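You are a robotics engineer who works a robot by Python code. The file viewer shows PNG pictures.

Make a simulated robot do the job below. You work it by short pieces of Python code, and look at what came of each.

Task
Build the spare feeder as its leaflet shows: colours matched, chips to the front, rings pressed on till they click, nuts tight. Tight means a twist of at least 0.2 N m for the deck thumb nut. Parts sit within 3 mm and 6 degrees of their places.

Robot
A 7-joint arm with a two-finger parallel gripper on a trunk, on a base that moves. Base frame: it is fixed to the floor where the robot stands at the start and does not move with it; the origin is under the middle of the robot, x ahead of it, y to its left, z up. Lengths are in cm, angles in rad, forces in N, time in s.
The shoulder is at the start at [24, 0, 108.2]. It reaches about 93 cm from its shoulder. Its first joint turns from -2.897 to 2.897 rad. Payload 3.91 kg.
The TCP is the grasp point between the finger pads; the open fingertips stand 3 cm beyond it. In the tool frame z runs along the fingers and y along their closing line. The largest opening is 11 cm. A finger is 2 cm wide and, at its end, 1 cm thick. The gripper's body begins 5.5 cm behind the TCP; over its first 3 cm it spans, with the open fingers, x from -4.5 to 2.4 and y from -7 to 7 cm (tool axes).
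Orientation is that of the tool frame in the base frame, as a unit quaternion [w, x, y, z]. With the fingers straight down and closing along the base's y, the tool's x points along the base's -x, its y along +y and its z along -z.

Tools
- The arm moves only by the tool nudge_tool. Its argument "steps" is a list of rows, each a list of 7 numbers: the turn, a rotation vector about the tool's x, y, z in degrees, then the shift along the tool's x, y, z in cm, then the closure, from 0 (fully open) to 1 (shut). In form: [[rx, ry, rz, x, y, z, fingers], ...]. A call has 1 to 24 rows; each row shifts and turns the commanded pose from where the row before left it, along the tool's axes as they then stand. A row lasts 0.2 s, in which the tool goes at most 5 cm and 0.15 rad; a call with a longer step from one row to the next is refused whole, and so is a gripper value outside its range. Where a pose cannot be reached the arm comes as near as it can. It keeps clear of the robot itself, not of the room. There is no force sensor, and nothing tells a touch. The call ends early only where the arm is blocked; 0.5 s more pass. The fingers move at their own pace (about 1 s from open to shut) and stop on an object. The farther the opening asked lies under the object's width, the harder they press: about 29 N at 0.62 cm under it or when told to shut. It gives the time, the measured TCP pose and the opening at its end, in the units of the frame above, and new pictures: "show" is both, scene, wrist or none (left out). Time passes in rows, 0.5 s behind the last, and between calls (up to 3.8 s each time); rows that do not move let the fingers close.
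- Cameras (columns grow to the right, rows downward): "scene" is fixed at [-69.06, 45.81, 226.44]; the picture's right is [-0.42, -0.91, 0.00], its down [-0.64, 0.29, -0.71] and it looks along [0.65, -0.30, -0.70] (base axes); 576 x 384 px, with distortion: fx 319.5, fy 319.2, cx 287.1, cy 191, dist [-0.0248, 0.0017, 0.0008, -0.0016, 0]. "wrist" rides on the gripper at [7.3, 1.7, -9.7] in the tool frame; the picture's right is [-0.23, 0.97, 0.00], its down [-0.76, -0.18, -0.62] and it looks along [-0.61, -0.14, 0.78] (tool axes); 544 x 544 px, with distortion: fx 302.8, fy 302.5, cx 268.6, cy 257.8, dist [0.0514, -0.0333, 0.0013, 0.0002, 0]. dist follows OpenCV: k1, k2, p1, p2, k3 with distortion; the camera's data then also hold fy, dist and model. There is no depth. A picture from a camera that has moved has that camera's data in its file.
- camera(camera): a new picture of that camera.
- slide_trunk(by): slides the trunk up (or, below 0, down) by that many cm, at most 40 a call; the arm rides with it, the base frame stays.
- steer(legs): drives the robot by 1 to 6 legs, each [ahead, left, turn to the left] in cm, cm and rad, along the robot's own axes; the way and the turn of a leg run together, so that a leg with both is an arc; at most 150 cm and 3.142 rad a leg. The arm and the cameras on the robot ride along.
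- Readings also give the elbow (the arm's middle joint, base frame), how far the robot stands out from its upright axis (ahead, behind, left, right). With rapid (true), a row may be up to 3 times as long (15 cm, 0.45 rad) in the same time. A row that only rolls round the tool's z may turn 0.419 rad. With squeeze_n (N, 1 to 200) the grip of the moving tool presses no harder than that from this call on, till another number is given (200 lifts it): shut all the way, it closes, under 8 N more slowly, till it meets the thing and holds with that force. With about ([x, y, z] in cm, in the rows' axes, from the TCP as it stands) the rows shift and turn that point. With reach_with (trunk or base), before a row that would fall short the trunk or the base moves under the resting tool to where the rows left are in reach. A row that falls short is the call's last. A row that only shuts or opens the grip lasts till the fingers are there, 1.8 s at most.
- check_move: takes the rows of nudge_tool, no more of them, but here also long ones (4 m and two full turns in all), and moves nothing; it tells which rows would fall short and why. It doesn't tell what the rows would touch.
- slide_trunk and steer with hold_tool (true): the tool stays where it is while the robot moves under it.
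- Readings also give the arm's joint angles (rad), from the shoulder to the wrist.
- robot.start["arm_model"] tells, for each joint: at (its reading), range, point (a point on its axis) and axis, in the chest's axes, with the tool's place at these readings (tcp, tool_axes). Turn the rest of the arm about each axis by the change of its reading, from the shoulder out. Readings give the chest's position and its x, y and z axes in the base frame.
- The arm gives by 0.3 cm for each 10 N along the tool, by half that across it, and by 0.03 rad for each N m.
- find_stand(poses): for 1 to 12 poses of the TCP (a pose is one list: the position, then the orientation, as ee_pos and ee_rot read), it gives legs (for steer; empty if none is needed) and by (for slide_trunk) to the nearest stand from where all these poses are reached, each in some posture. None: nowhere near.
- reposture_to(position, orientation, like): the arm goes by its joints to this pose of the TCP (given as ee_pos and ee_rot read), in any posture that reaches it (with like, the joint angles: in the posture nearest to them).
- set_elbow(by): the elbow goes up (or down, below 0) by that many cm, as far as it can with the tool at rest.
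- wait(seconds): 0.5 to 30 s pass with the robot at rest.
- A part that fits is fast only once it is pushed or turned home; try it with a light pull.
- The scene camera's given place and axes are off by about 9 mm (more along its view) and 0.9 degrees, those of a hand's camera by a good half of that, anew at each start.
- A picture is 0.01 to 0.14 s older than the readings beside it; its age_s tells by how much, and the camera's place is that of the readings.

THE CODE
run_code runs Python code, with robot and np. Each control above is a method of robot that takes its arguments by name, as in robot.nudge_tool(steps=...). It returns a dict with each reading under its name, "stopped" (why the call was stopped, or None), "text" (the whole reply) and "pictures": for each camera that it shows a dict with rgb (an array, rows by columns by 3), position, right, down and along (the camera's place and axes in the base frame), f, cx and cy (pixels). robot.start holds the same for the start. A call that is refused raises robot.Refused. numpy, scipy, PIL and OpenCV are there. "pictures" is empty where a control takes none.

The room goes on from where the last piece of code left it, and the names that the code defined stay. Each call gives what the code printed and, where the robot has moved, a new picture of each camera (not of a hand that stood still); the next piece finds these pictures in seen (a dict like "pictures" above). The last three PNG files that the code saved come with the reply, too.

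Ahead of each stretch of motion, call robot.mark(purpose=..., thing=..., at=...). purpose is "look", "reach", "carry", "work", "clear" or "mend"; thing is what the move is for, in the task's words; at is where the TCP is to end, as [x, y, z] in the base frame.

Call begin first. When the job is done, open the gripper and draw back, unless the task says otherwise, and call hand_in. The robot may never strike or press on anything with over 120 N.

Request:
begin()

```text
The code runs in /workdir/runs/start0.
clock: 0.0
ee_pos: [62.83, -15.14, 112.91]
ee_rot: [0.0, 0.0, 1.0, 0.0]
opening: 10.99
joint angles: [-0.585, 1.803, 1.059, 1.861, 1.175, 1.972, 1.724]
elbow: [54.62, 16.64, 118.12]
trunk travel left (down, up): [-59.7, 8.5]
robot x, y, heading: [-0.05, -0.24, -0.002]
stands out: [67.3, 34.0, 34.0, 34.0]
chest position: [14.09, -0.01, 108.18]
chest axes: [[1.0, 0.0, 0.0], [0.0, 1.0, 0.0], [0.0, 0.0, 1.0]]
at 0 s; pictures: scene, wrist
```

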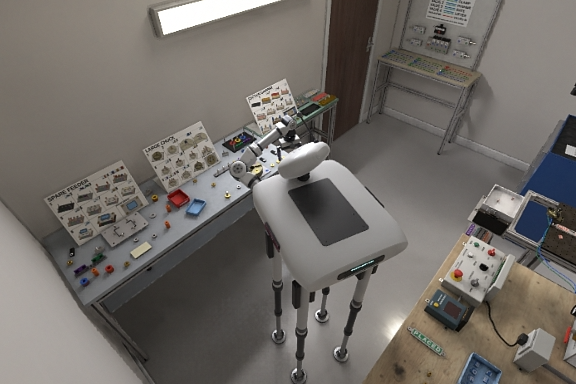

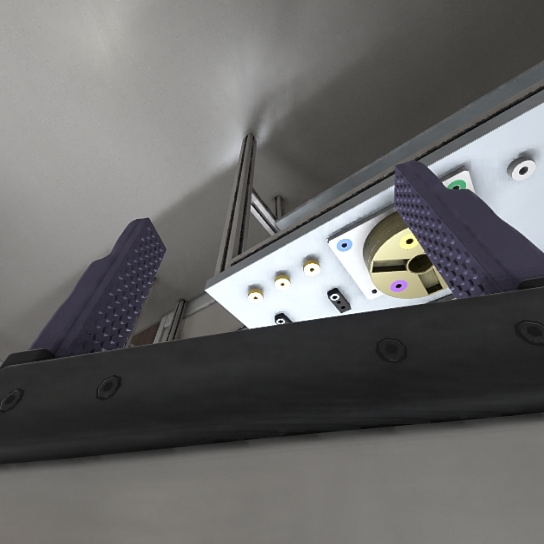

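```python
from PIL import Image
import cv2
s=robot.start
print(s.keys())
print(s['text'])
print(s['arm_model'])
p=s['pictures']['scene']
print({k:v for k,v in p.items() if k!='rgb'})
print({k:v for k,v in s['pictures']['wrist'].items() if k!='rgb'})
im=Image.fromarray(p['rgb'])
im.crop((30,140,220,310)).resize((1330,1190),Image.LANCZOS).save('a.png')
im.crop((130,60,350,240)).resize((1320,1080),Image.LANCZOS).save('b.png')
```

```text
dict_keys(['stopped', 'text', 'clock', 'ee_pos', 'ee_rot', 'opening', 'joint angles', 'elbow', 'trunk travel left (down, up)', 'robot x, y, heading', 'stands out', 'chest position', 'chest axes', 'pictures', 'arm_model'])
clock: 0.0
ee_pos: [62.83, -15.14, 112.91]
ee_rot: [0.0, 0.0, 1.0, 0.0]
opening: 10.99
joint angles: [-0.585, 1.803, 1.059, 1.861, 1.175, 1.972, 1.724]
elbow: [54.62, 16.64, 118.12]
trunk travel left (down, up): [-59.7, 8.5]
robot x, y, heading: [-0.05, -0.24, -0.002]
stands out: [67.3, 34.0, 34.0, 34.0]
chest position: [14.09, -0.01, 108.18]
chest axes: [[1.0, 0.0, 0.0], [0.0, 1.0, 0.0], [0.0, 0.0, 1.0]]
{'at': [-0.58521, 1.80223, 1.06029, 1.86, 1.17443, 1.97152, 1.72508], 'range': [[-2.86234, 2.86234], [-1.15192, 2.16421], [-2.56563, 2.56563], [0.03491, 2.56563], [-2.86234, 2.86234], [-2.00713, 2.00713], [-3.00197, 3.00197]], 'point': [[10.0, 0.0, 10.0], [10.0, 0.0, 0.0], [18.76, 5.81, 2.48], [40.58, 16.57, 9.94], [45.34, 7.12, 15.69], [48.79, -15.15, 25.25], [48.79, -15.16, 18.25]], 'axis': [[0.0, 0.0, -1.0], [0.5524, -0.8336, 0.0], [0.8113, 0.5377, 0.2294], [0.4367, -0.2968, -0.8492], [0.141, -0.9098, 0.3905], [0.9882, 0.1532, 0.0], [0.0, -0.0004, -1.0]], 'slides': [False, False, False, False, False, False, False], 'tcp': [48.79, -15.16, 4.75], 'tool_axes': [[-1.0, 0.0004, 0.0], [0.0004, 1.0, -0.0004], [0.0, -0.0004,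 -1.0]]}
{'position': array([-69.06,  45.81, 226.44]), 'right': array([-0.4162, -0.9093,  0.    ]), 'down': array([-0.6404,  0.2931, -0.7099]), 'along': array([ 0.6455, -0.2955, -0.7043]), 'f': 319.5, 'cx': 287.1, 'cy': 191.0, 'fy': 319.2, 'dist': array([-0.0248,  0.0017,  0.0008, -0.0016,  0.    ]), 'model': 'radial', 'age_s': 0.056}
{'position': array([ 55.43, -13.4 , 122.73]), 'right': array([0.2284, 0.9736, 0.0011]), 'down': array([ 0.7607, -0.1792,  0.6238]), 'along': array([ 0.6075, -0.1417, -0.7816]), 'f': 302.8, 'cx': 268.6, 'cy': 257.8, 'fy': 302.5, 'dist': array([ 0.0514, -0.0333,  0.0013,  0.0002,  0.    ]), 'model': 'radial', 'age_s': 0.04}
at 0 s; pictures: a.png, b.png
```

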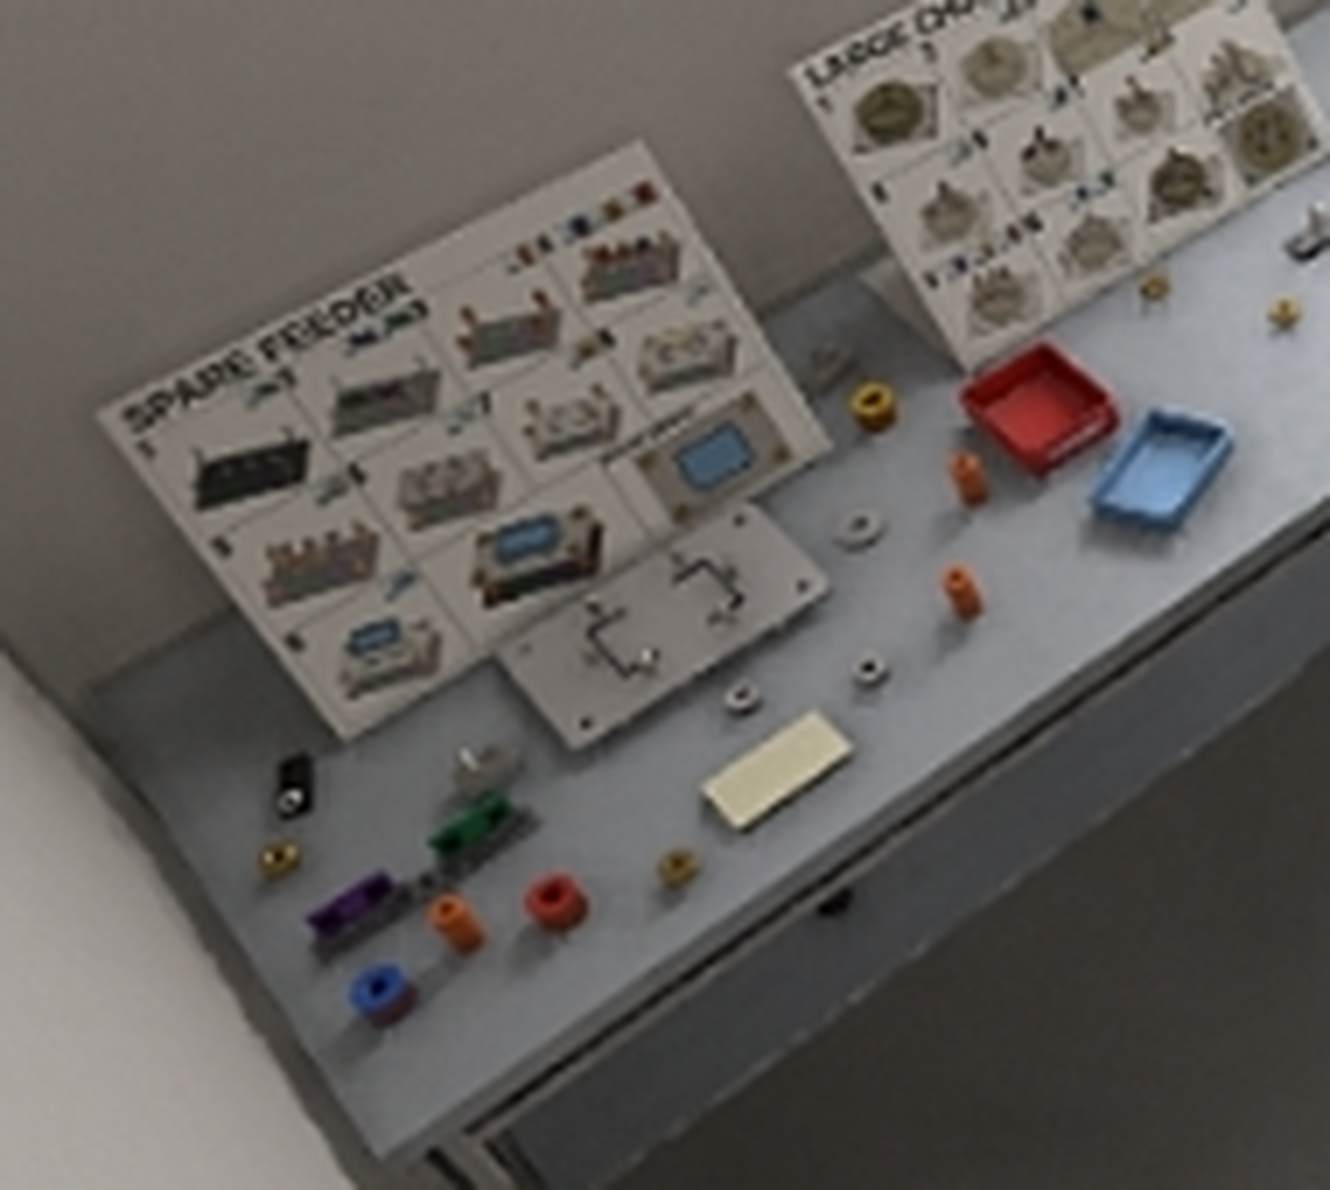

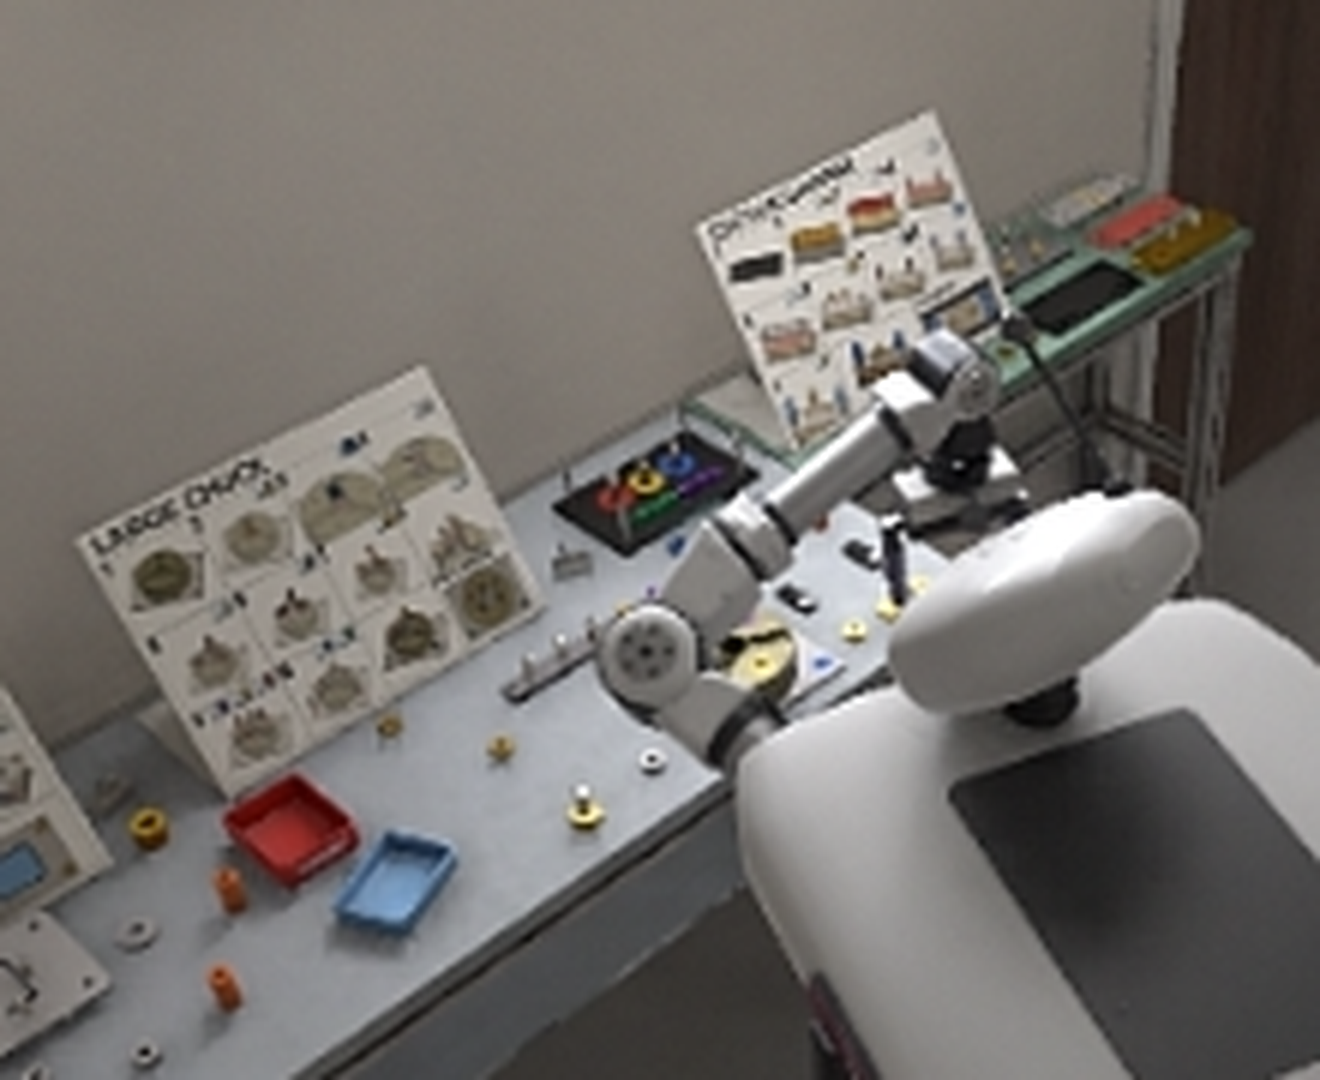

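```python
from scipy.spatial.transform import Rotation as Rot
import pickle
def K(p): return np.array([[p['f'],0,p['cx']],[0,p['fy'],p['cy']],[0,0,1.]])
def Rc(p):
    R=np.array([p['right'],p['down'],p['along']]).T
    u,_,v=np.linalg.svd(R); return u@v
def ray(p,uv):
    n=cv2.undistortPointsIter(np.array([[uv]],float),K(p),np.array(p['dist']),None,None,(3,50,1e-9))[0,0]
    d=Rc(p)@np.array([n[0],n[1],1]); return d/np.linalg.norm(d)
def onz(p,uv,z):
    d=ray(p,uv); o=np.array(p['position']); return o+d*(z-o[2])/d[2]
def proj(p,P):
    P=np.atleast_2d(np.array(P,float)); c=(P-p['position'])@Rc(p)
    return cv2.projectPoints(c,np.zeros(3),np.zeros(3),K(p),np.array(p['dist']))[0][:,0,:]
def tri(obs):
    A=np.zeros((3,3));b=np.zeros(3)
    for p,uv in obs:
        d=ray(p,uv);M=np.eye(3)-np.outer(d,d);A+=M;b+=M@p['position']
    X=np.linalg.solve(A,b)
    return X,[np.round(proj(p,X)[0]-uv,1) for p,uv in obs]
def crop(p,box,s,name,grid=0):
    rgb=p['rgb'] if isinstance(p,dict) else p
    x0,y0,x1,y1=box
    im=Image.fromarray(np.clip(rgb,0,255).astype(np.uint8)).crop(box).resize((int((x1-x0)*s),int((y1-y0)*s)),Image.BICUBIC)
    if grid:
        from PIL import ImageDraw
        d=ImageDraw.Draw(im)
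        for x in range(-(-x0//grid)*grid,x1,grid):
            X=(x-x0+.5)*s; d.line([X,0,X,8],fill=(255,0,255)); d.text((X+2,8),str(x),fill=(255,0,255))
            for y in range(-(-y0//grid)*grid,y1,grid):
                Y=(y-y0+.5)*s; d.ellipse([X-1,Y-1,X+1,Y+1],fill=(255,0,255))
        for y in range(-(-y0//grid)*grid,y1,grid):
            Y=(y-y0+.5)*s; d.line([0,Y,8,Y],fill=(255,0,255)); d.text((10,Y-5),str(y),fill=(255,0,255))
    im.save(name)
def avg(cam,n=6):
    ps=[robot.camera(camera=cam)['pictures'][cam] for i in range(n)]
    q=dict(ps[-1]); q['rgb']=np.mean([a['rgb'].astype(float) for a in ps],0); return q
S0=avg('scene',8); W0=avg('wrist',4)
def b2(x,y): return (130+x/6-.5,60+y/6-.5)
for a,b in [((822,662),(344,245)),((852,629),(312,268)),((651,761),(521,169)),((888,610),(283,283))]:
    print(tri([(S0,b2(*a)),(W0,b)]))
crop(S0,(200,110,300,200),12,'a.png',10)
crop(S0,(40,150,160,260),11,'b.png')
print(robot.camera(camera='scene')['clock'])
```

```text
(array([83.45398259, -8.70518396, 86.53527349]), [array([-0.3, -0.3]), array([-1. , -1.5])])
(array([ 86.75363002, -13.82658946,  86.8376193 ]), [array([-0.1, -0.1]), array([-0.3, -0.5])])
(array([77.10602776, 13.43523766, 85.81802701]), [array([-0.3, -0.5]), array([-1.7, -2.4])])
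(array([ 88.9066036 , -18.99453739,  86.46359418]), [array([-0.3, -0.4]), array([-1.2, -1.7])])
Traceback (most recent call last):
  File "code2", line 45, in <module>
    print(robot.camera(camera='scene')['clock'])
          ~~~~~~~~~~~~~~~~~~~~~~~~~~~~^^^^^^^^^
KeyError: 'clock'
at 0 s; pictures: a.png, b.png
```

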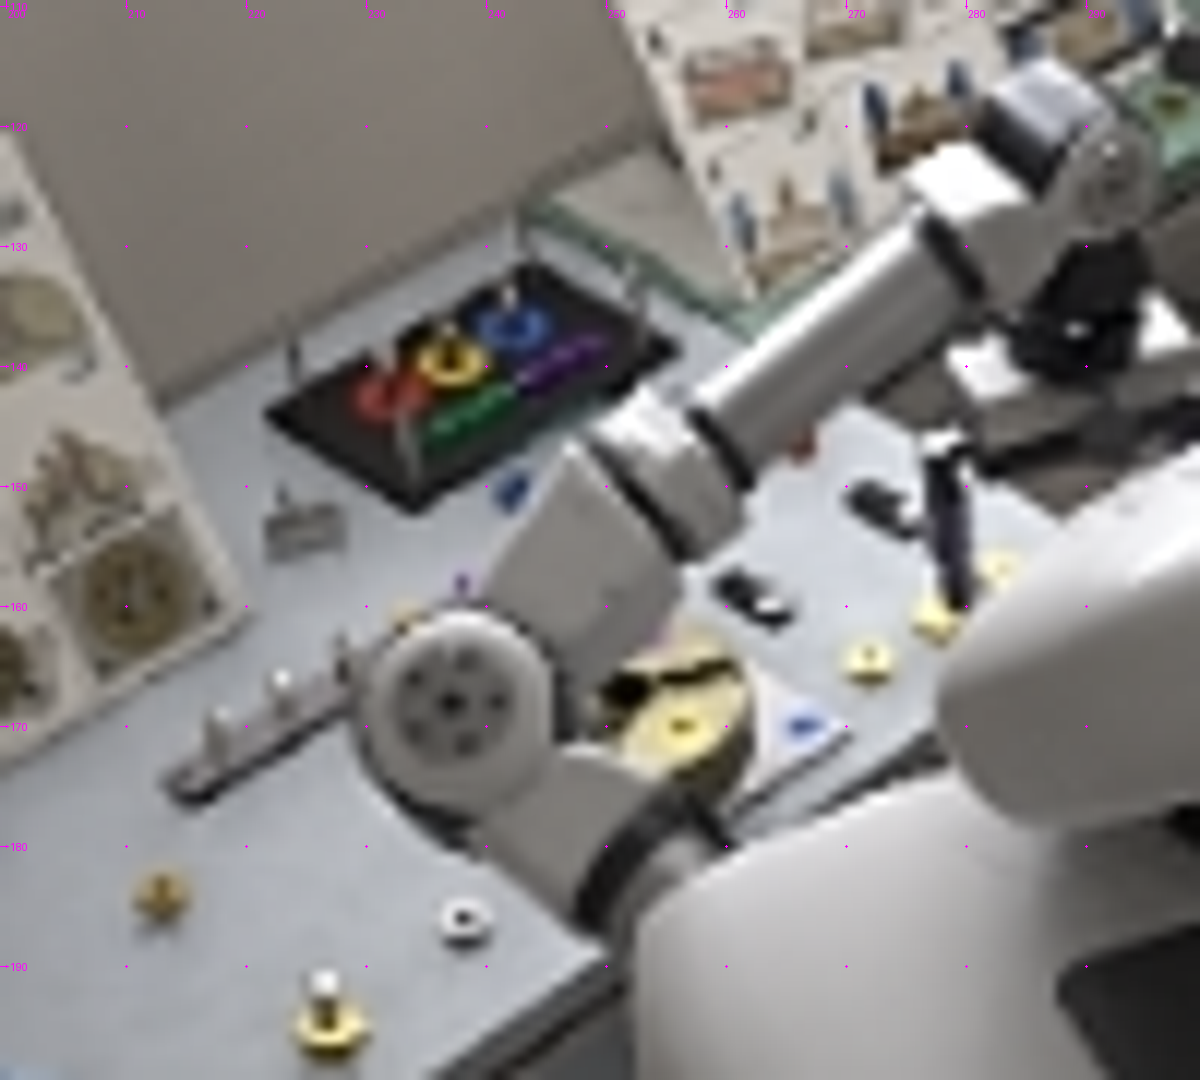

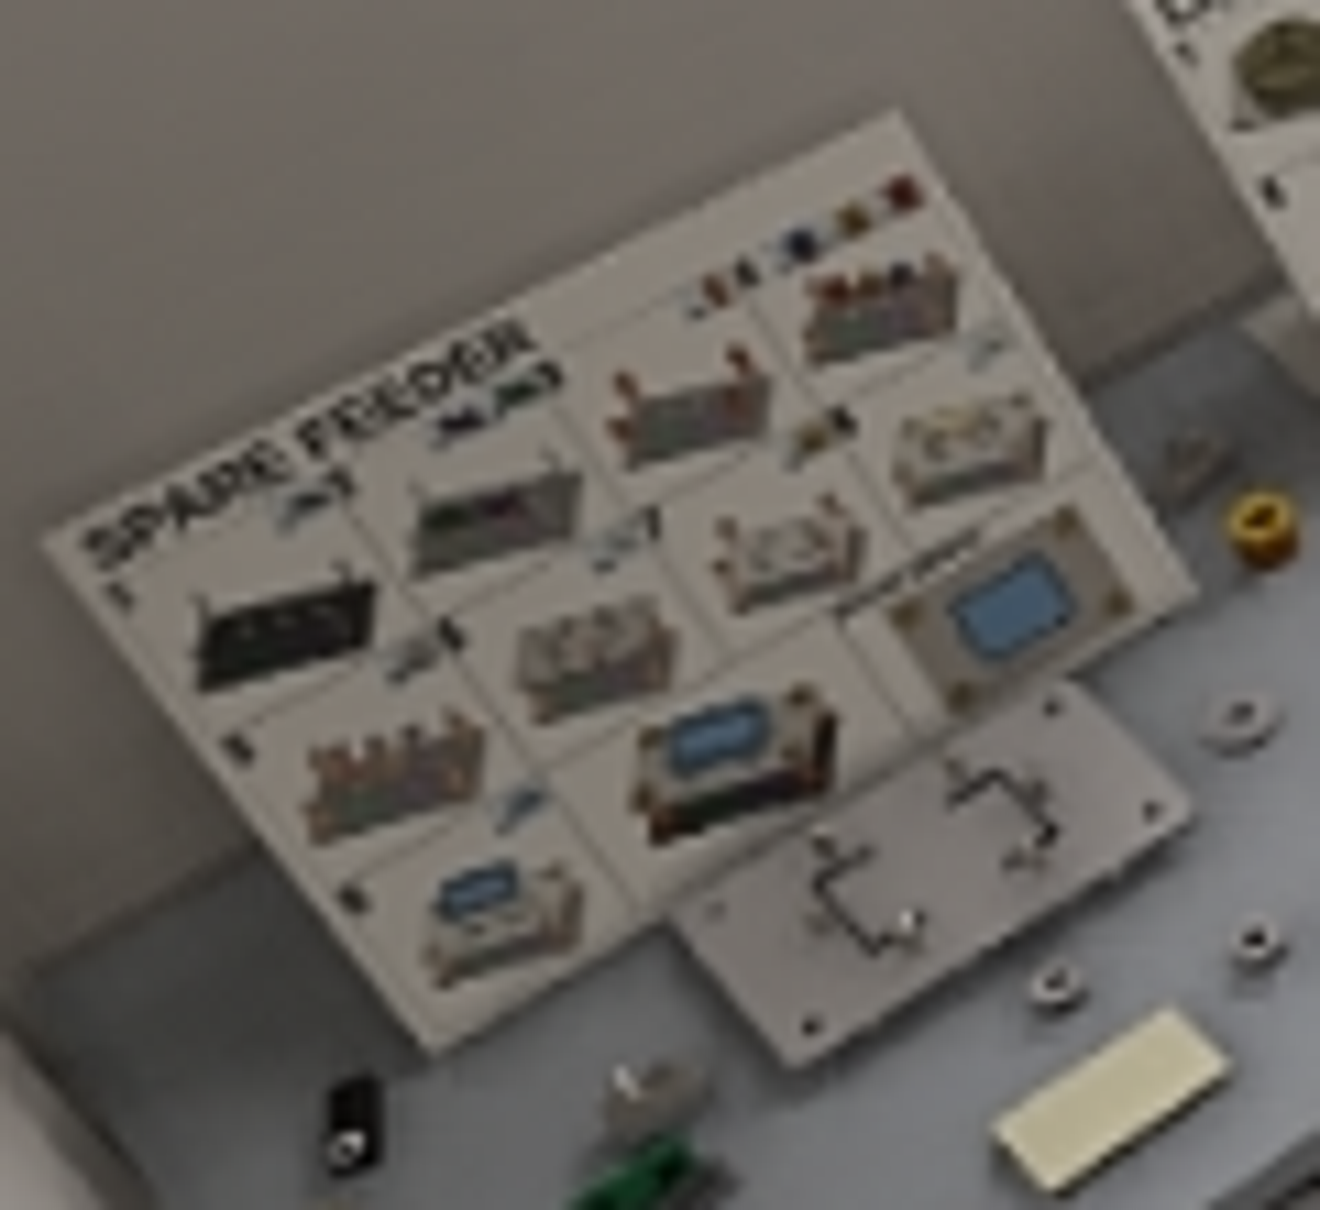

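```python
def a2(x,y): return (30+x/7-.5,140+y/7-.5)
ZT=85.3
for n,uv,h in [('tblFL',a2(378,1155),0),('tblBL',a2(90,690),0),('tblFR',(288,155),0),('tblBR',(243,127),0),('tblF',(248,189.5),0),
 ('leafBL',a2(343,742),0),('leafBR',a2(832,447),0),('leaf2BL',a2(965,372),0),('leaf2BR',(220.5,161),0),
 ('deck',a2(660,622),2),('blue',a2(380,988),2),('red',a2(555,895),2),('yel',a2(873,400),2),('or1',a2(450,908),4),('or2',a2(965,462),4),('or3',a2(958,577),4),('purple',a2(352,902),2),('green',a2(472,822),2),
 ('nut1',a2(280,857),1),('nut2',a2(678,865),1),('nut3',a2(1155,288),1),('nut4',a2(1285,313),1),('w1',a2(742,693),1),('w2',a2(868,668),1),('w3',a2(860,525),1),('blk',a2(293,790),1),('cream',a2(778,770),1),('gr1',a2(487,765),1),('gr2',a2(828,358),1),('redtray',a2(1040,405),2),('bluetray',a2(1162,470),2),
 ('base BL',(221.5,144),.5),('base FL',(234,152.3),.5),('base FR',(256.5,138.7),.5),('base BR',(243.5,131),.5),('rack',(215,175),1)]:
    print(n,np.round(onz(S0,uv,ZT+h),1))
for h in (20,25,28,30): print(h,np.round(onz(S0,a2(97,410),ZT+h),1),np.round(onz(S0,a2(640,140),ZT+h),1))
# top-down map
xs=np.arange(135,60,-0.125); ys=np.arange(135,-45,-0.125)
G=np.stack(np.meshgrid(xs,ys,indexing='ij'),-1); P=np.concatenate([G,np.full(G.shape[:2]+(1,),ZT+1)],-1)
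uv=proj(S0,P.reshape(-1,3)).reshape(len(xs),len(ys),2).astype(np.float32)
Image.fromarray(np.clip(cv2.remap(S0['rgb'].astype(np.float32),uv[...,0],uv[...,1],cv2.INTER_CUBIC)*1.2,0,255).astype(np.uint8)).save('a.png')
```

```text
tblFL [ 31.5 103.8  85.3]
tblBL [ 83.  124.6  85.3]
tblFR [ 93.  -29.1  85.3]
tblBR [139.9 -11.7  85.3]
tblF [71.8  8.4 85.3]
leafBL [ 69.2 106.1  85.3]
leafBR [85.6 67.4 85.3]
leaf2BL [90.1 55.3 85.3]
leaf2BR [106.4  16.3  85.3]
deck [69.4 82.1 87.3]
blue [ 43.3 102.8  87.3]
red [46.2 91.2 87.3]
yel [87.7 63.  87.3]
or1 [46.5 97.4 89.3]
or2 [74.8 56.8 89.3]
or3 [62.4 59.5 89.3]
purple [ 51.6 104.6  87.3]
green [55.4 96.5 87.3]
nut1 [ 58.8 109.9  86.3]
nut2 [46.  83.1 86.3]
nut3 [92.9 37.3 86.3]
nut4 [84.6 27.3 86.3]
w1 [60.3 77.2 86.3]
w2 [58.8 67.8 86.3]
w3 [74.3 66.3 86.3]
blk [ 64.9 109.1  86.3]
cream [51.7 75.5 86.3]
gr1 [61.3 95.6 86.3]
gr2 [96.  66.1 86.3]
redtray [81.  49.9 87.3]
bluetray [69.  42.  87.3]
base BL [124.6  10.2  85.8]
base FL [111.2   4.9  85.8]
base FR [120.  -15.5  85.8]
base BR [133.7 -10.   85.8]
rack [92.7 23.8 86.3]
20 [ 91.2 115.1 105.3] [108.1  74.6 105.3]
25 [ 84.6 112.3 110.3] [100.8  73.4 110.3]
28 [ 80.6 110.6 113.3] [ 96.4  72.7 113.3]
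30 [ 78.  109.4 115.3] [ 93.5  72.2 115.3]
at 0 s; pictures: a.png
```

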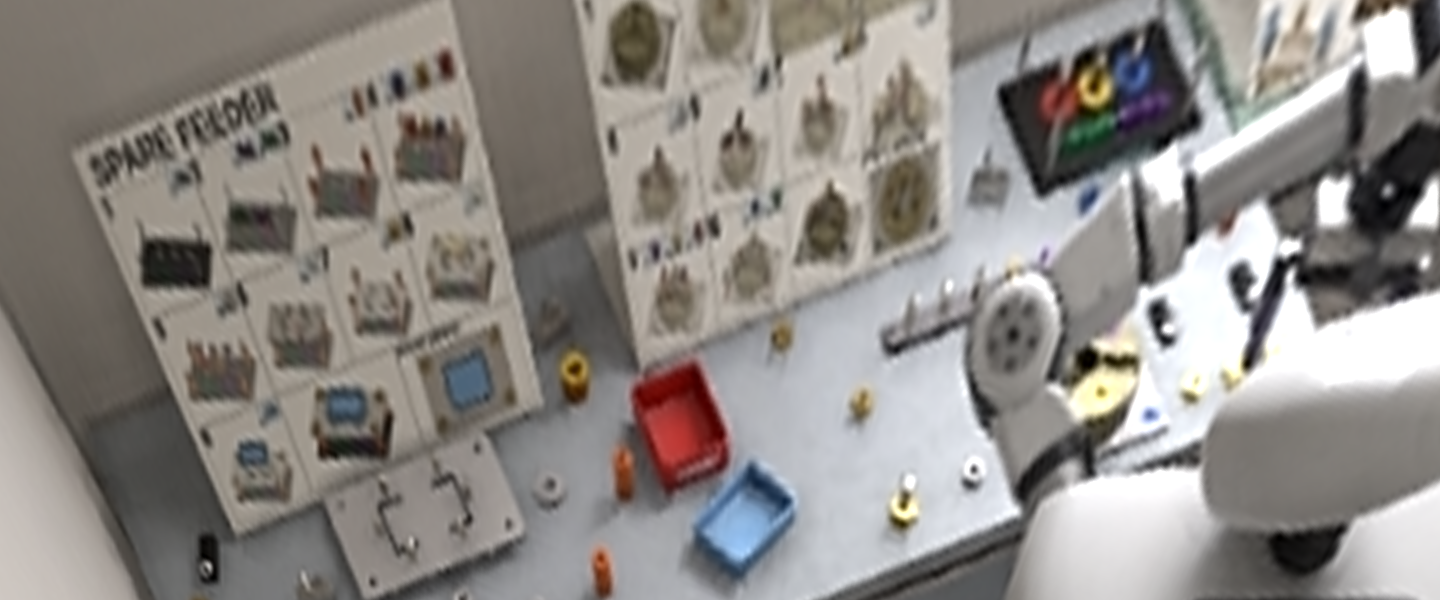

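```python
TH=0.42
RT=Rot.from_euler('z',TH).as_matrix()
def T2B(p): return RT@np.array(p,float)
def B2T(p): return RT.T@np.array(p,float)
def q2R(q): return Rot.from_quat([q[1],q[2],q[3],q[0]]).as_matrix()
def R2q(R):
    q=Rot.from_matrix(R).as_quat(); return [float(q[3]),float(q[0]),float(q[1]),float(q[2])]
RD=np.diag([-1.,1,-1])
def ori(yaw=0,pitch=0,roll=0):
    # table frame yaw (deg); pitch>0 swings the fingers ahead (away from the camera side)
    return RT@Rot.from_euler('z',yaw,degrees=True).as_matrix()@Rot.from_euler('y',-pitch,degrees=True).as_matrix()@Rot.from_euler('x',roll,degrees=True).as_matrix()@RD
AM=s['arm_model']
def fk(q):
    T=np.eye(4); pts=[]
    for i in range(7):
        a=np.array(AM['axis'][i]);a/=np.linalg.norm(a);pt=np.array(AM['point'][i])
        pts.append((T@np.r_[pt,1])[:3])
        R=Rot.from_rotvec(a*(q[i]-AM['at'][i])).as_matrix();M=np.eye(4);M[:3,:3]=R;M[:3,3]=pt-R@pt;T=T@M
    return (T@np.r_[AM['tcp'],1])[:3],T[:3,:3]@np.array(AM['tool_axes']).T,np.array(pts)
for n,uv,z in [('woodA',(467,235),85),('woodB',(365,384),85),('woodA',(467,235),75),('wall corner floor?',(100,384),0),('wall/table',(35,243),85),('wall edge',(88,330),85),('leg',(147,360),0),('foot',(279,336),3),('foot',(299,376),3),('foot',(341,354),3),('foot',(322,316),3),('door',(336,138),0)]:
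    print(n,np.round(onz(S0,uv,z),1),np.round(B2T(onz(S0,uv,z)),1))
for z in (125,130,135,140):
    print(z,[np.round(onz(S0,uv,z)[:2]) for uv in [(253,190),(297,288),(408,245),(335,160)]])
crop(S0,(0,150,300,384),4.5,'a.png',20)
crop(S0,(220,100,440,384),4.5,'b.png',20)
```

```text
woodA [-12.8 -90.2  85. ] [-48.5 -77.2  85. ]
woodB [-50.2   3.4  85. ] [-44.5  23.6  85. ]
woodA [ -8.8 -99.9  75. ] [-48.7 -87.6  75. ]
wall corner floor? [ 30.3 129.9   0. ] [ 80.6 106.3   0. ]
wall/table [ 81.2 128.3  85. ] [126.5  84.   85. ]
wall edge [ 18.  102.3  85. ] [58.1 86.  85. ]
leg [ 32.8 100.7   0. ] [71.  78.6  0. ]
foot [10.  15.6  3. ] [15.5 10.2  3. ]
foot [-18.  14.   3.] [-10.7  20.1   3. ]
foot [-17.8 -16.8   3. ] [-23.1  -8.1   3. ]
foot [ 10.  -17.9   3. ] [  1.9 -20.4   3. ]
door [ 196.8 -141.1    0. ] [ 122.2 -209.1    0. ]
125 [array([31., 17.]), array([-21.,  20.]), array([-23., -27.]), array([ 34., -28.])]
130 [array([26., 18.]), array([-23.,  21.]), array([-25., -23.]), array([ 29., -24.])]
135 [array([21., 20.]), array([-26.,  23.]), array([-27., -20.]), array([ 24., -20.])]
140 [array([16., 21.]), array([-28.,  24.]), array([-29., -16.]), array([ 19., -17.])]
at 0 s; pictures: a.png, b.png
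```

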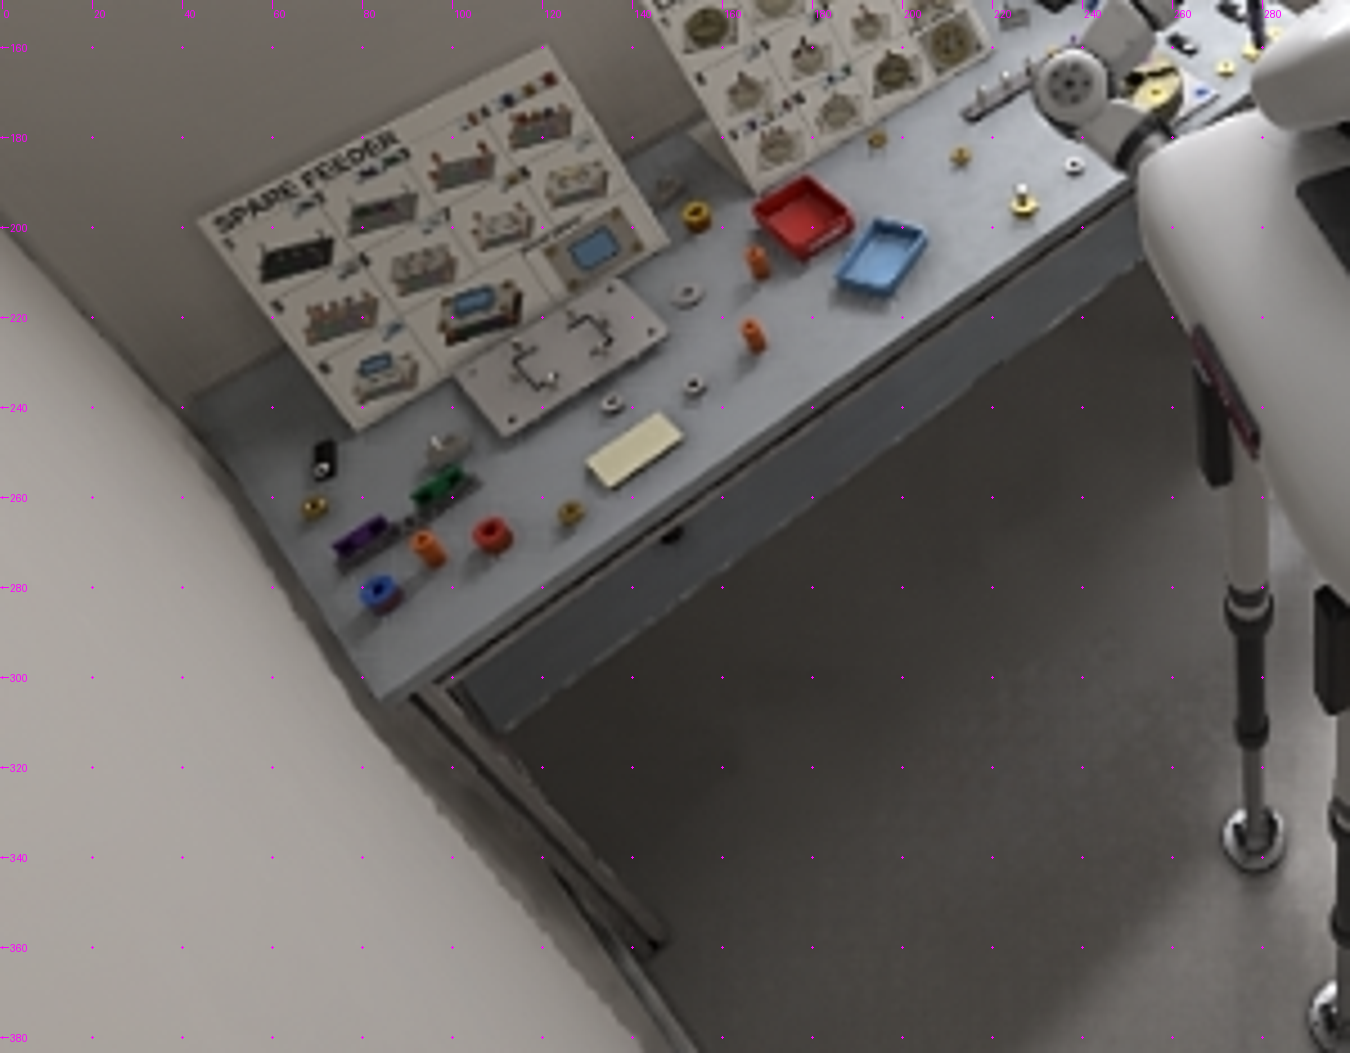

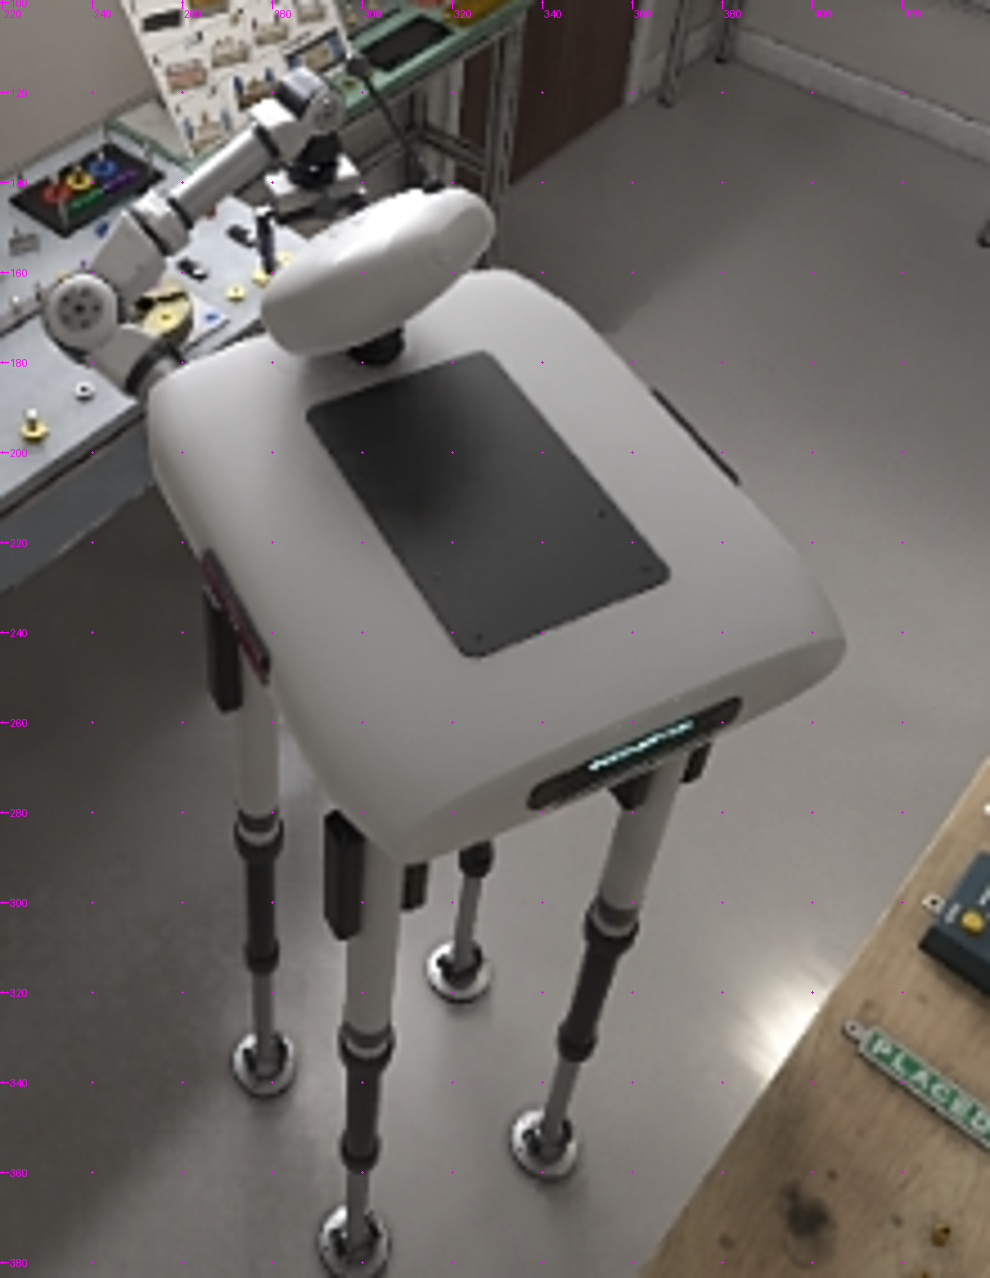

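```python
ST={'r':s}
LOG=[]
def upd(r,cmd=None):
    ST['r']=r
    ST['p'],ST['R']=(np.array(r['ee_pos'],float),q2R(r['ee_rot'])) if cmd is None else cmd
    return r
upd(s)
def rep(r=None):
    r=r or ST['r']; R=RT.T@q2R(r['ee_rot'])@RD
    print('t',r['clock'],'tcpT',np.round(B2T(r['ee_pos']),2),'ypr',np.round(Rot.from_matrix(R).as_euler('ZYX',degrees=True)*[1,-1,1],2),'open',r['opening'],'stop',r['stopped'])
    b=r['robot x, y, heading']
    print('   q',r['joint angles'],'elbowT',np.round(B2T(r['elbow']),1),'baseT',np.round(B2T([b[0],b[1],0])[:2],1),round(b[2]-TH,3),'chest z',r['chest position'][2])
def drive(u,v,dh=0,**k):
    x,y,h=ST['r']['robot x, y, heading']
    tgt=T2B([u,v,0])[:2]; w=TH+dh-h
    d=np.array([[np.cos(h),np.sin(h)],[-np.sin(h),np.cos(h)]])@(tgt-[x,y])
    if abs(w)>1e-4:
        V=np.array([[np.sin(w),-(1-np.cos(w))],[1-np.cos(w),np.sin(w)]])/w; d=np.linalg.solve(V,d)
    r=robot.steer(legs=[[float(d[0]),float(d[1]),float(w)]],**k); upd(r); rep(r); return r
def mark(purpose,thing,atT): robot.mark(purpose=purpose,thing=thing,at=[float(x) for x in np.round(T2B(atT),1)])
mark('look','spare feeder leaflet',[93,46,103])
r=drive(28,38)
print(r['text'])
```

```text
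t 4.1 tcpT [ 90.75  23.02 113.  ] ypr [ 0.06 -0.    0.  ] open 10.99 stop None
   q [-0.585, 1.803, 1.059, 1.861, 1.175, 1.972, 1.724] elbowT [ 82.5  54.9 118.2] baseT [27.9 38.2] -0.003 chest z 108.19
clock: 4.1
ee_pos: [73.48, 58.02, 113.0]
ee_rot: [0.0, -0.209, 0.978, 0.0]
opening: 10.99
joint angles: [-0.585, 1.803, 1.059, 1.861, 1.175, 1.972, 1.724]
elbow: [52.93, 83.8, 118.23]
trunk travel left (down, up): [-59.7, 8.5]
robot x, y, heading: [9.89, 46.24, 0.417]
stands out: [67.3, 34.0, 34.0, 34.0]
chest position: [22.61, 51.94, 108.19]
chest axes: [[0.913, 0.408, -0.0002], [-0.408, 0.913, 0.0001], [0.0002, 0.0, 1.0]]
at 4 s; pictures: scene, wrist
```

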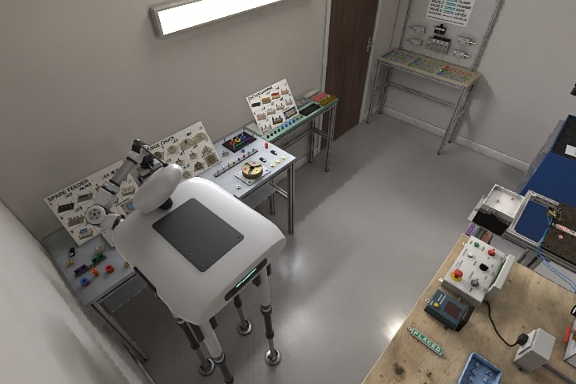

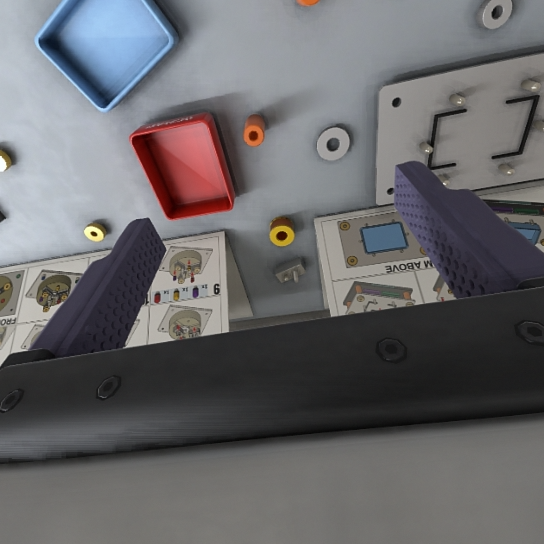

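```python
PICS={}
def snap(name,n=4,cam='wrist'):
    q=avg(cam,n); r=ST['r']; q['ee']=np.array(r['ee_pos'],float); q['eR']=q2R(r['ee_rot']); q['open']=r['opening']; q['base']=r['robot x, y, heading']; q['q']=r['joint angles']; PICS[name]=q; return q
S1=avg('scene',8); W1=snap('w1')
crop(S1,(200,115,305,200),12,'a.png',10)
crop(W1,(0,0,544,330),2.6,'b.png')
from scipy.spatial.transform import Slerp
def plan(wps,step=4.0,rstep=0.12,blend=3.0,start=None,ease=True):
    """wps: list of (posT, R, grip). Returns rows through rounded corners."""
    p0,R0=start or (ST['p'],ST['R'])
    P=[np.array(p0)]+[T2B(w[0]) for w in wps]; Rs=[R0]+[w[1] for w in wps]; G=[ST.get('g',0)]+[w[2] for w in wps]
    cost=[]
    for i in range(len(wps)):
        rv=Rot.from_matrix(Rs[i].T@Rs[i+1]).as_rotvec()
        st=wps[i][3] if len(wps[i])>3 else step
        pure=np.linalg.norm(P[i+1]-P[i])<1e-6 and np.linalg.norm(rv[:2])<1e-6
        cost.append(max(np.linalg.norm(P[i+1]-P[i])/st,np.linalg.norm(rv)/(0.38 if pure else rstep),1e-3))
    tt=np.r_[0,np.cumsum(cost)]; n=max(1,int(np.ceil(tt[-1]-1e-6)))
    sl=Slerp(tt,Rot.from_matrix(np.array(Rs))); P=np.array(P)
    def pos(t):
        for i in range(1,len(P)-1):
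            la=np.linalg.norm(P[i]-P[i-1]);lb=np.linalg.norm(P[i+1]-P[i])
            if la<1e-3 or lb<1e-3 or blend<=0: continue
            ta=cost[i-1]*min(.45,blend/la); tb=cost[i]*min(.45,blend/lb)
            if tt[i]-ta<=t<=tt[i]+tb:
                A=P[i]+(P[i-1]-P[i])*ta/cost[i-1];B=P[i]+(P[i+1]-P[i])*tb/cost[i]
                x=t-(tt[i]-ta); a=tb-ta; 
                w=x/(2*ta) if abs(a)<1e-9 else (-ta+np.sqrt(ta*ta+a*x))/a
                return (1-w)**2*A+2*w*(1-w)*P[i]+w*w*B
        return np.array([np.interp(t,tt,P[:,k]) for k in range(3)])
    ts=list(np.linspace(0,tt[-1],n+1)[1:])
    if ease and n>=3:
        w=np.r_[.5,np.ones(n-1),.5]; ts=list(np.cumsum(w)/w.sum()*tt[-1])
    rows=[];p,R=P[0],Rs[0]
    for t in ts:
        t=min(t,tt[-1]); pn=pos(t);Rn=sl([t]).as_matrix()[0]
        k=min(int(np.searchsorted(tt,t-1e-9)),len(G)-1)
        rows.append([float(x) for x in np.r_[np.degrees(Rot.from_matrix(R.T@Rn).as_rotvec()),R.T@(pn-p),G[max(k,1)]]])
        p,R=pn,Rn
    return rows,(p,R)
def chk(wps,**k):
    rows,_=plan(wps,**k); r=robot.check_move(steps=rows[:24]); print(len(rows),r['text']); return r
def run_rows(rows,**kw):
    p,R=ST['p'].copy(),ST['R'].copy()
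    for i in range(0,len(rows),24):
        ch=rows[i:i+24]
        r=robot.nudge_tool(steps=ch,**kw)
        for a in ch:
            p=p+R@np.array(a[3:6]);R=R@Rot.from_rotvec(np.radians(a[:3])).as_matrix()
        ST['g']=ch[-1][6]
        if r['stopped']:
            upd(r); print('STOPPED',r['text']); return r
        upd(r,(p,R))
    return r
def go(wps,step=4.0,rstep=0.12,blend=3.0,ease=True,quiet=False,**kw):
    rows,_=plan(wps,step,rstep,blend,ease=ease); r=run_rows(rows,**kw)
    if not quiet:
        rep(r); print('   err T',np.round(RT.T@(np.array(r['ee_pos'])-ST['p']),2),'rot',np.round(np.degrees(Rot.from_matrix(q2R(r['ee_rot'])@ST['R'].T).as_rotvec()@RT),2))
    return r
CP=np.array([7.3,1.7,-9.7]); CR=W1['eR'].T@Rc(W1)
def vcam(pT,R):
    q=dict(W1); M=R@CR; q['position']=T2B(pT)+R@CP; q['right'],q['down'],q['along']=M.T; return q
leaf=np.array([T2B(x) for x in [[106.4,68.6,85.5],[105.7,26.6,85.5],[118,26.6,113.3],[118.7,68.6,113.3]]])
for pT,R in [([96,46,105],ori(0,48)),([96,46,106],ori(0,45)),([98,46,106],ori(0,50)),([98,46,108],ori(0,45)),([97,46,109],ori(0,42))]:
    print(pT,np.round(proj(vcam(pT,R),leaf)).tolist())
chk([([96,46,106],ori(0,48),0)])
```

```text
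[96, 46, 105] [[551.0, -59.0], [24.0, 76.0], [150.0, 364.0], [539.0, 308.0]]
[96, 46, 106] [[543.0, -54.0], [35.0, 79.0], [148.0, 366.0], [542.0, 310.0]]
[98, 46, 106] [[550.0, -88.0], [-8.0, 40.0], [139.0, 353.0], [548.0, 292.0]]
[98, 46, 108] [[540.0, -89.0], [13.0, 42.0], [136.0, 352.0], [552.0, 290.0]]
[97, 46, 109] [[529.0, -74.0], [36.0, 55.0], [140.0, 351.0], [546.0, 292.0]]
8 every row is in reach
at 4 s; pictures: scene, wrist, a.png, b.png
```

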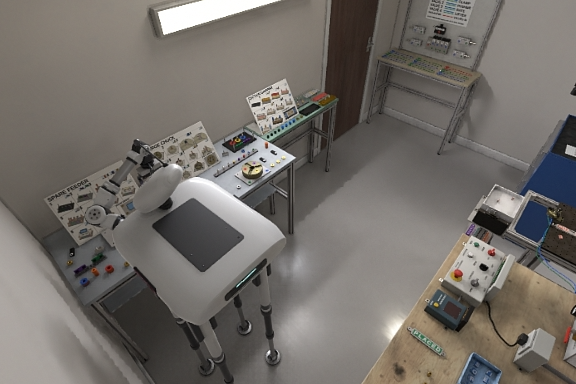

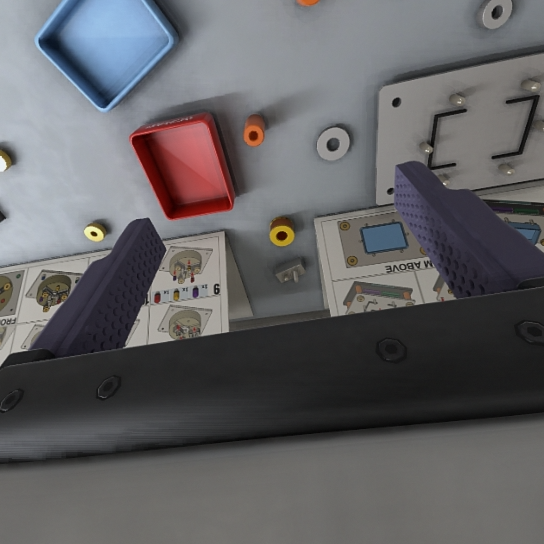

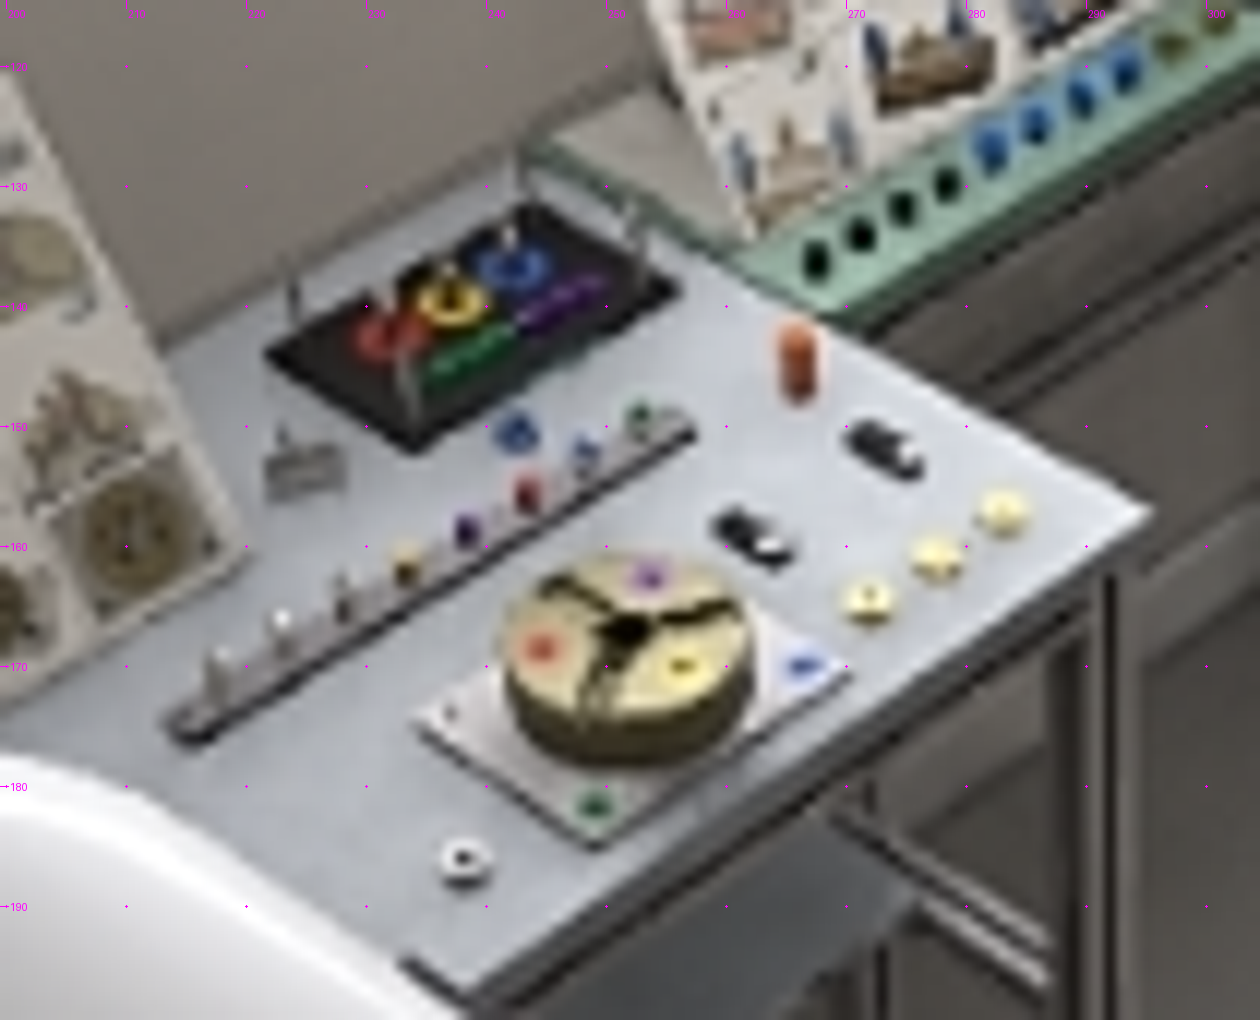

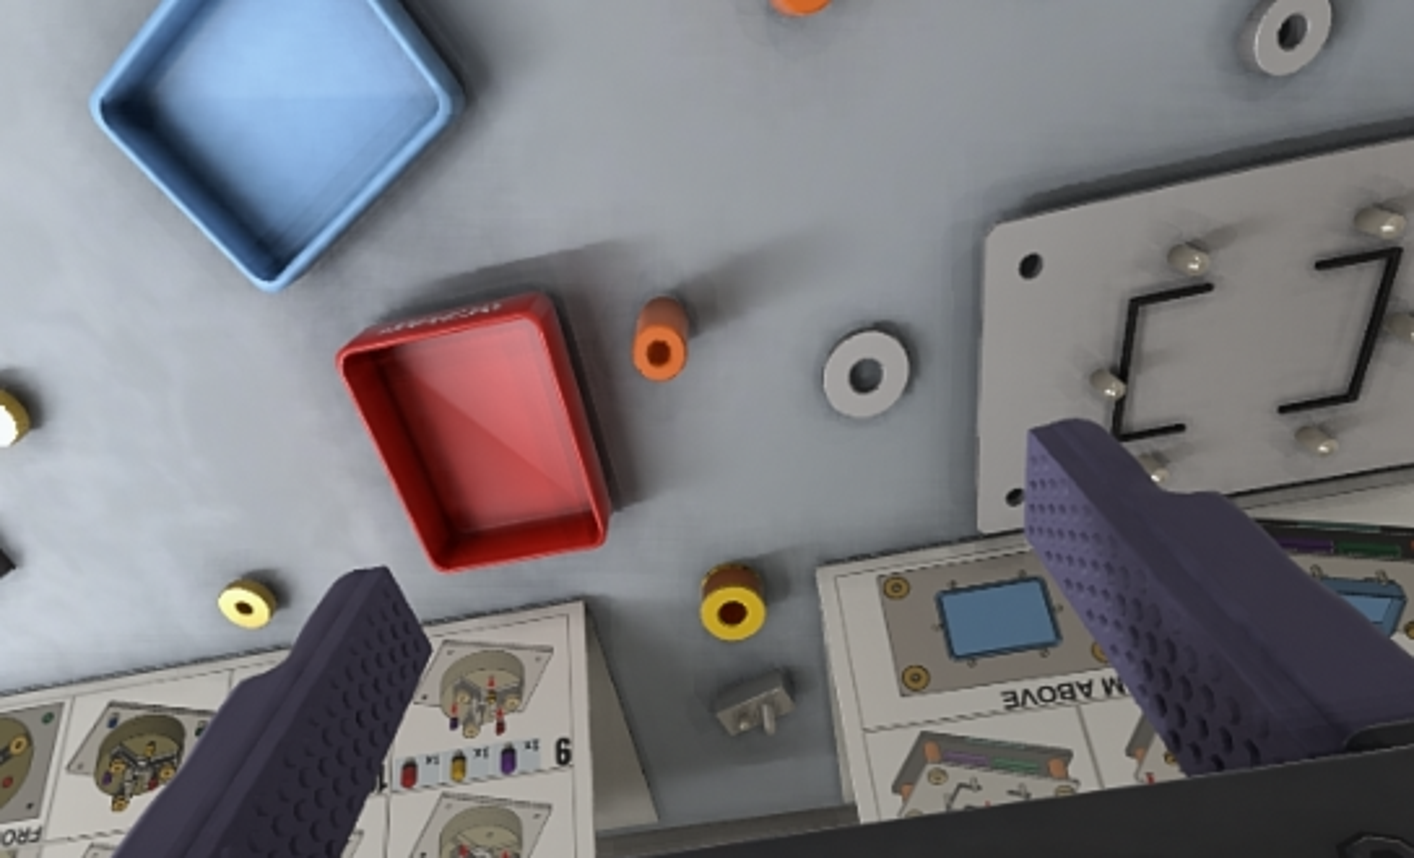

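```python
def leafpt(a,b): # a: 0 left..1 right ; b: 0 bottom..1 top
    return leaf[0]*(1-a)*(1-b)+leaf[1]*a*(1-b)+leaf[2]*a*b+leaf[3]*(1-a)*b
def rz(d): return Rot.from_euler('z',d,degrees=True).as_matrix()
for pT,pit in [([96,47,113],58),([97,47,111],62),([98,47,110],66),([98,47,113],60),([97,47,108],70)]:
    R=ori(0,pit)@rz(-13.1); c=vcam(pT,R)
    print(pT,pit,np.round(B2T(c['position'])),[np.round(proj(c,leafpt(a,b))[0]).tolist() for b in (0,.3,.6,.88) for a in (0,1)])
chk([([97,47,111],ori(0,62)@rz(-13.1),0)])
```

```text
[96, 47, 113] 58 [ 84.  47. 112.] [[532.0, -91.0], [16.0, -95.0], [541.0, -3.0], [6.0, -8.0], [502.0, 118.0], [45.0, 117.0], [471.0, 205.0], [76.0, 206.0]]
[97, 47, 111] 62 [ 85.  47. 109.] [[508.0, -40.0], [42.0, -39.0], [563.0, -6.0], [-16.0, -11.0], [515.0, 122.0], [32.0, 122.0], [478.0, 210.0], [69.0, 212.0]]
[98, 47, 110] 66 [ 86.  47. 107.] [[366.0, 143.0], [195.0, 166.0], [585.0, -18.0], [-39.0, -23.0], [530.0, 116.0], [17.0, 116.0], [486.0, 207.0], [62.0, 209.0]]
[98, 47, 113] 60 [ 86.  47. 111.] [[461.0, 5.0], [93.0, 14.0], [566.0, -29.0], [-20.0, -35.0], [523.0, 102.0], [24.0, 101.0], [486.0, 197.0], [61.0, 198.0]]
[97, 47, 108] 70 [ 85.  47. 104.] [[399.0, 112.0], [156.0, 126.0], [585.0, -2.0], [-39.0, -6.0], [523.0, 128.0], [25.0, 129.0], [477.0, 212.0], [70.0, 214.0]]
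11 every row is in reach
at 4 s; pictures: scene, wrist
```

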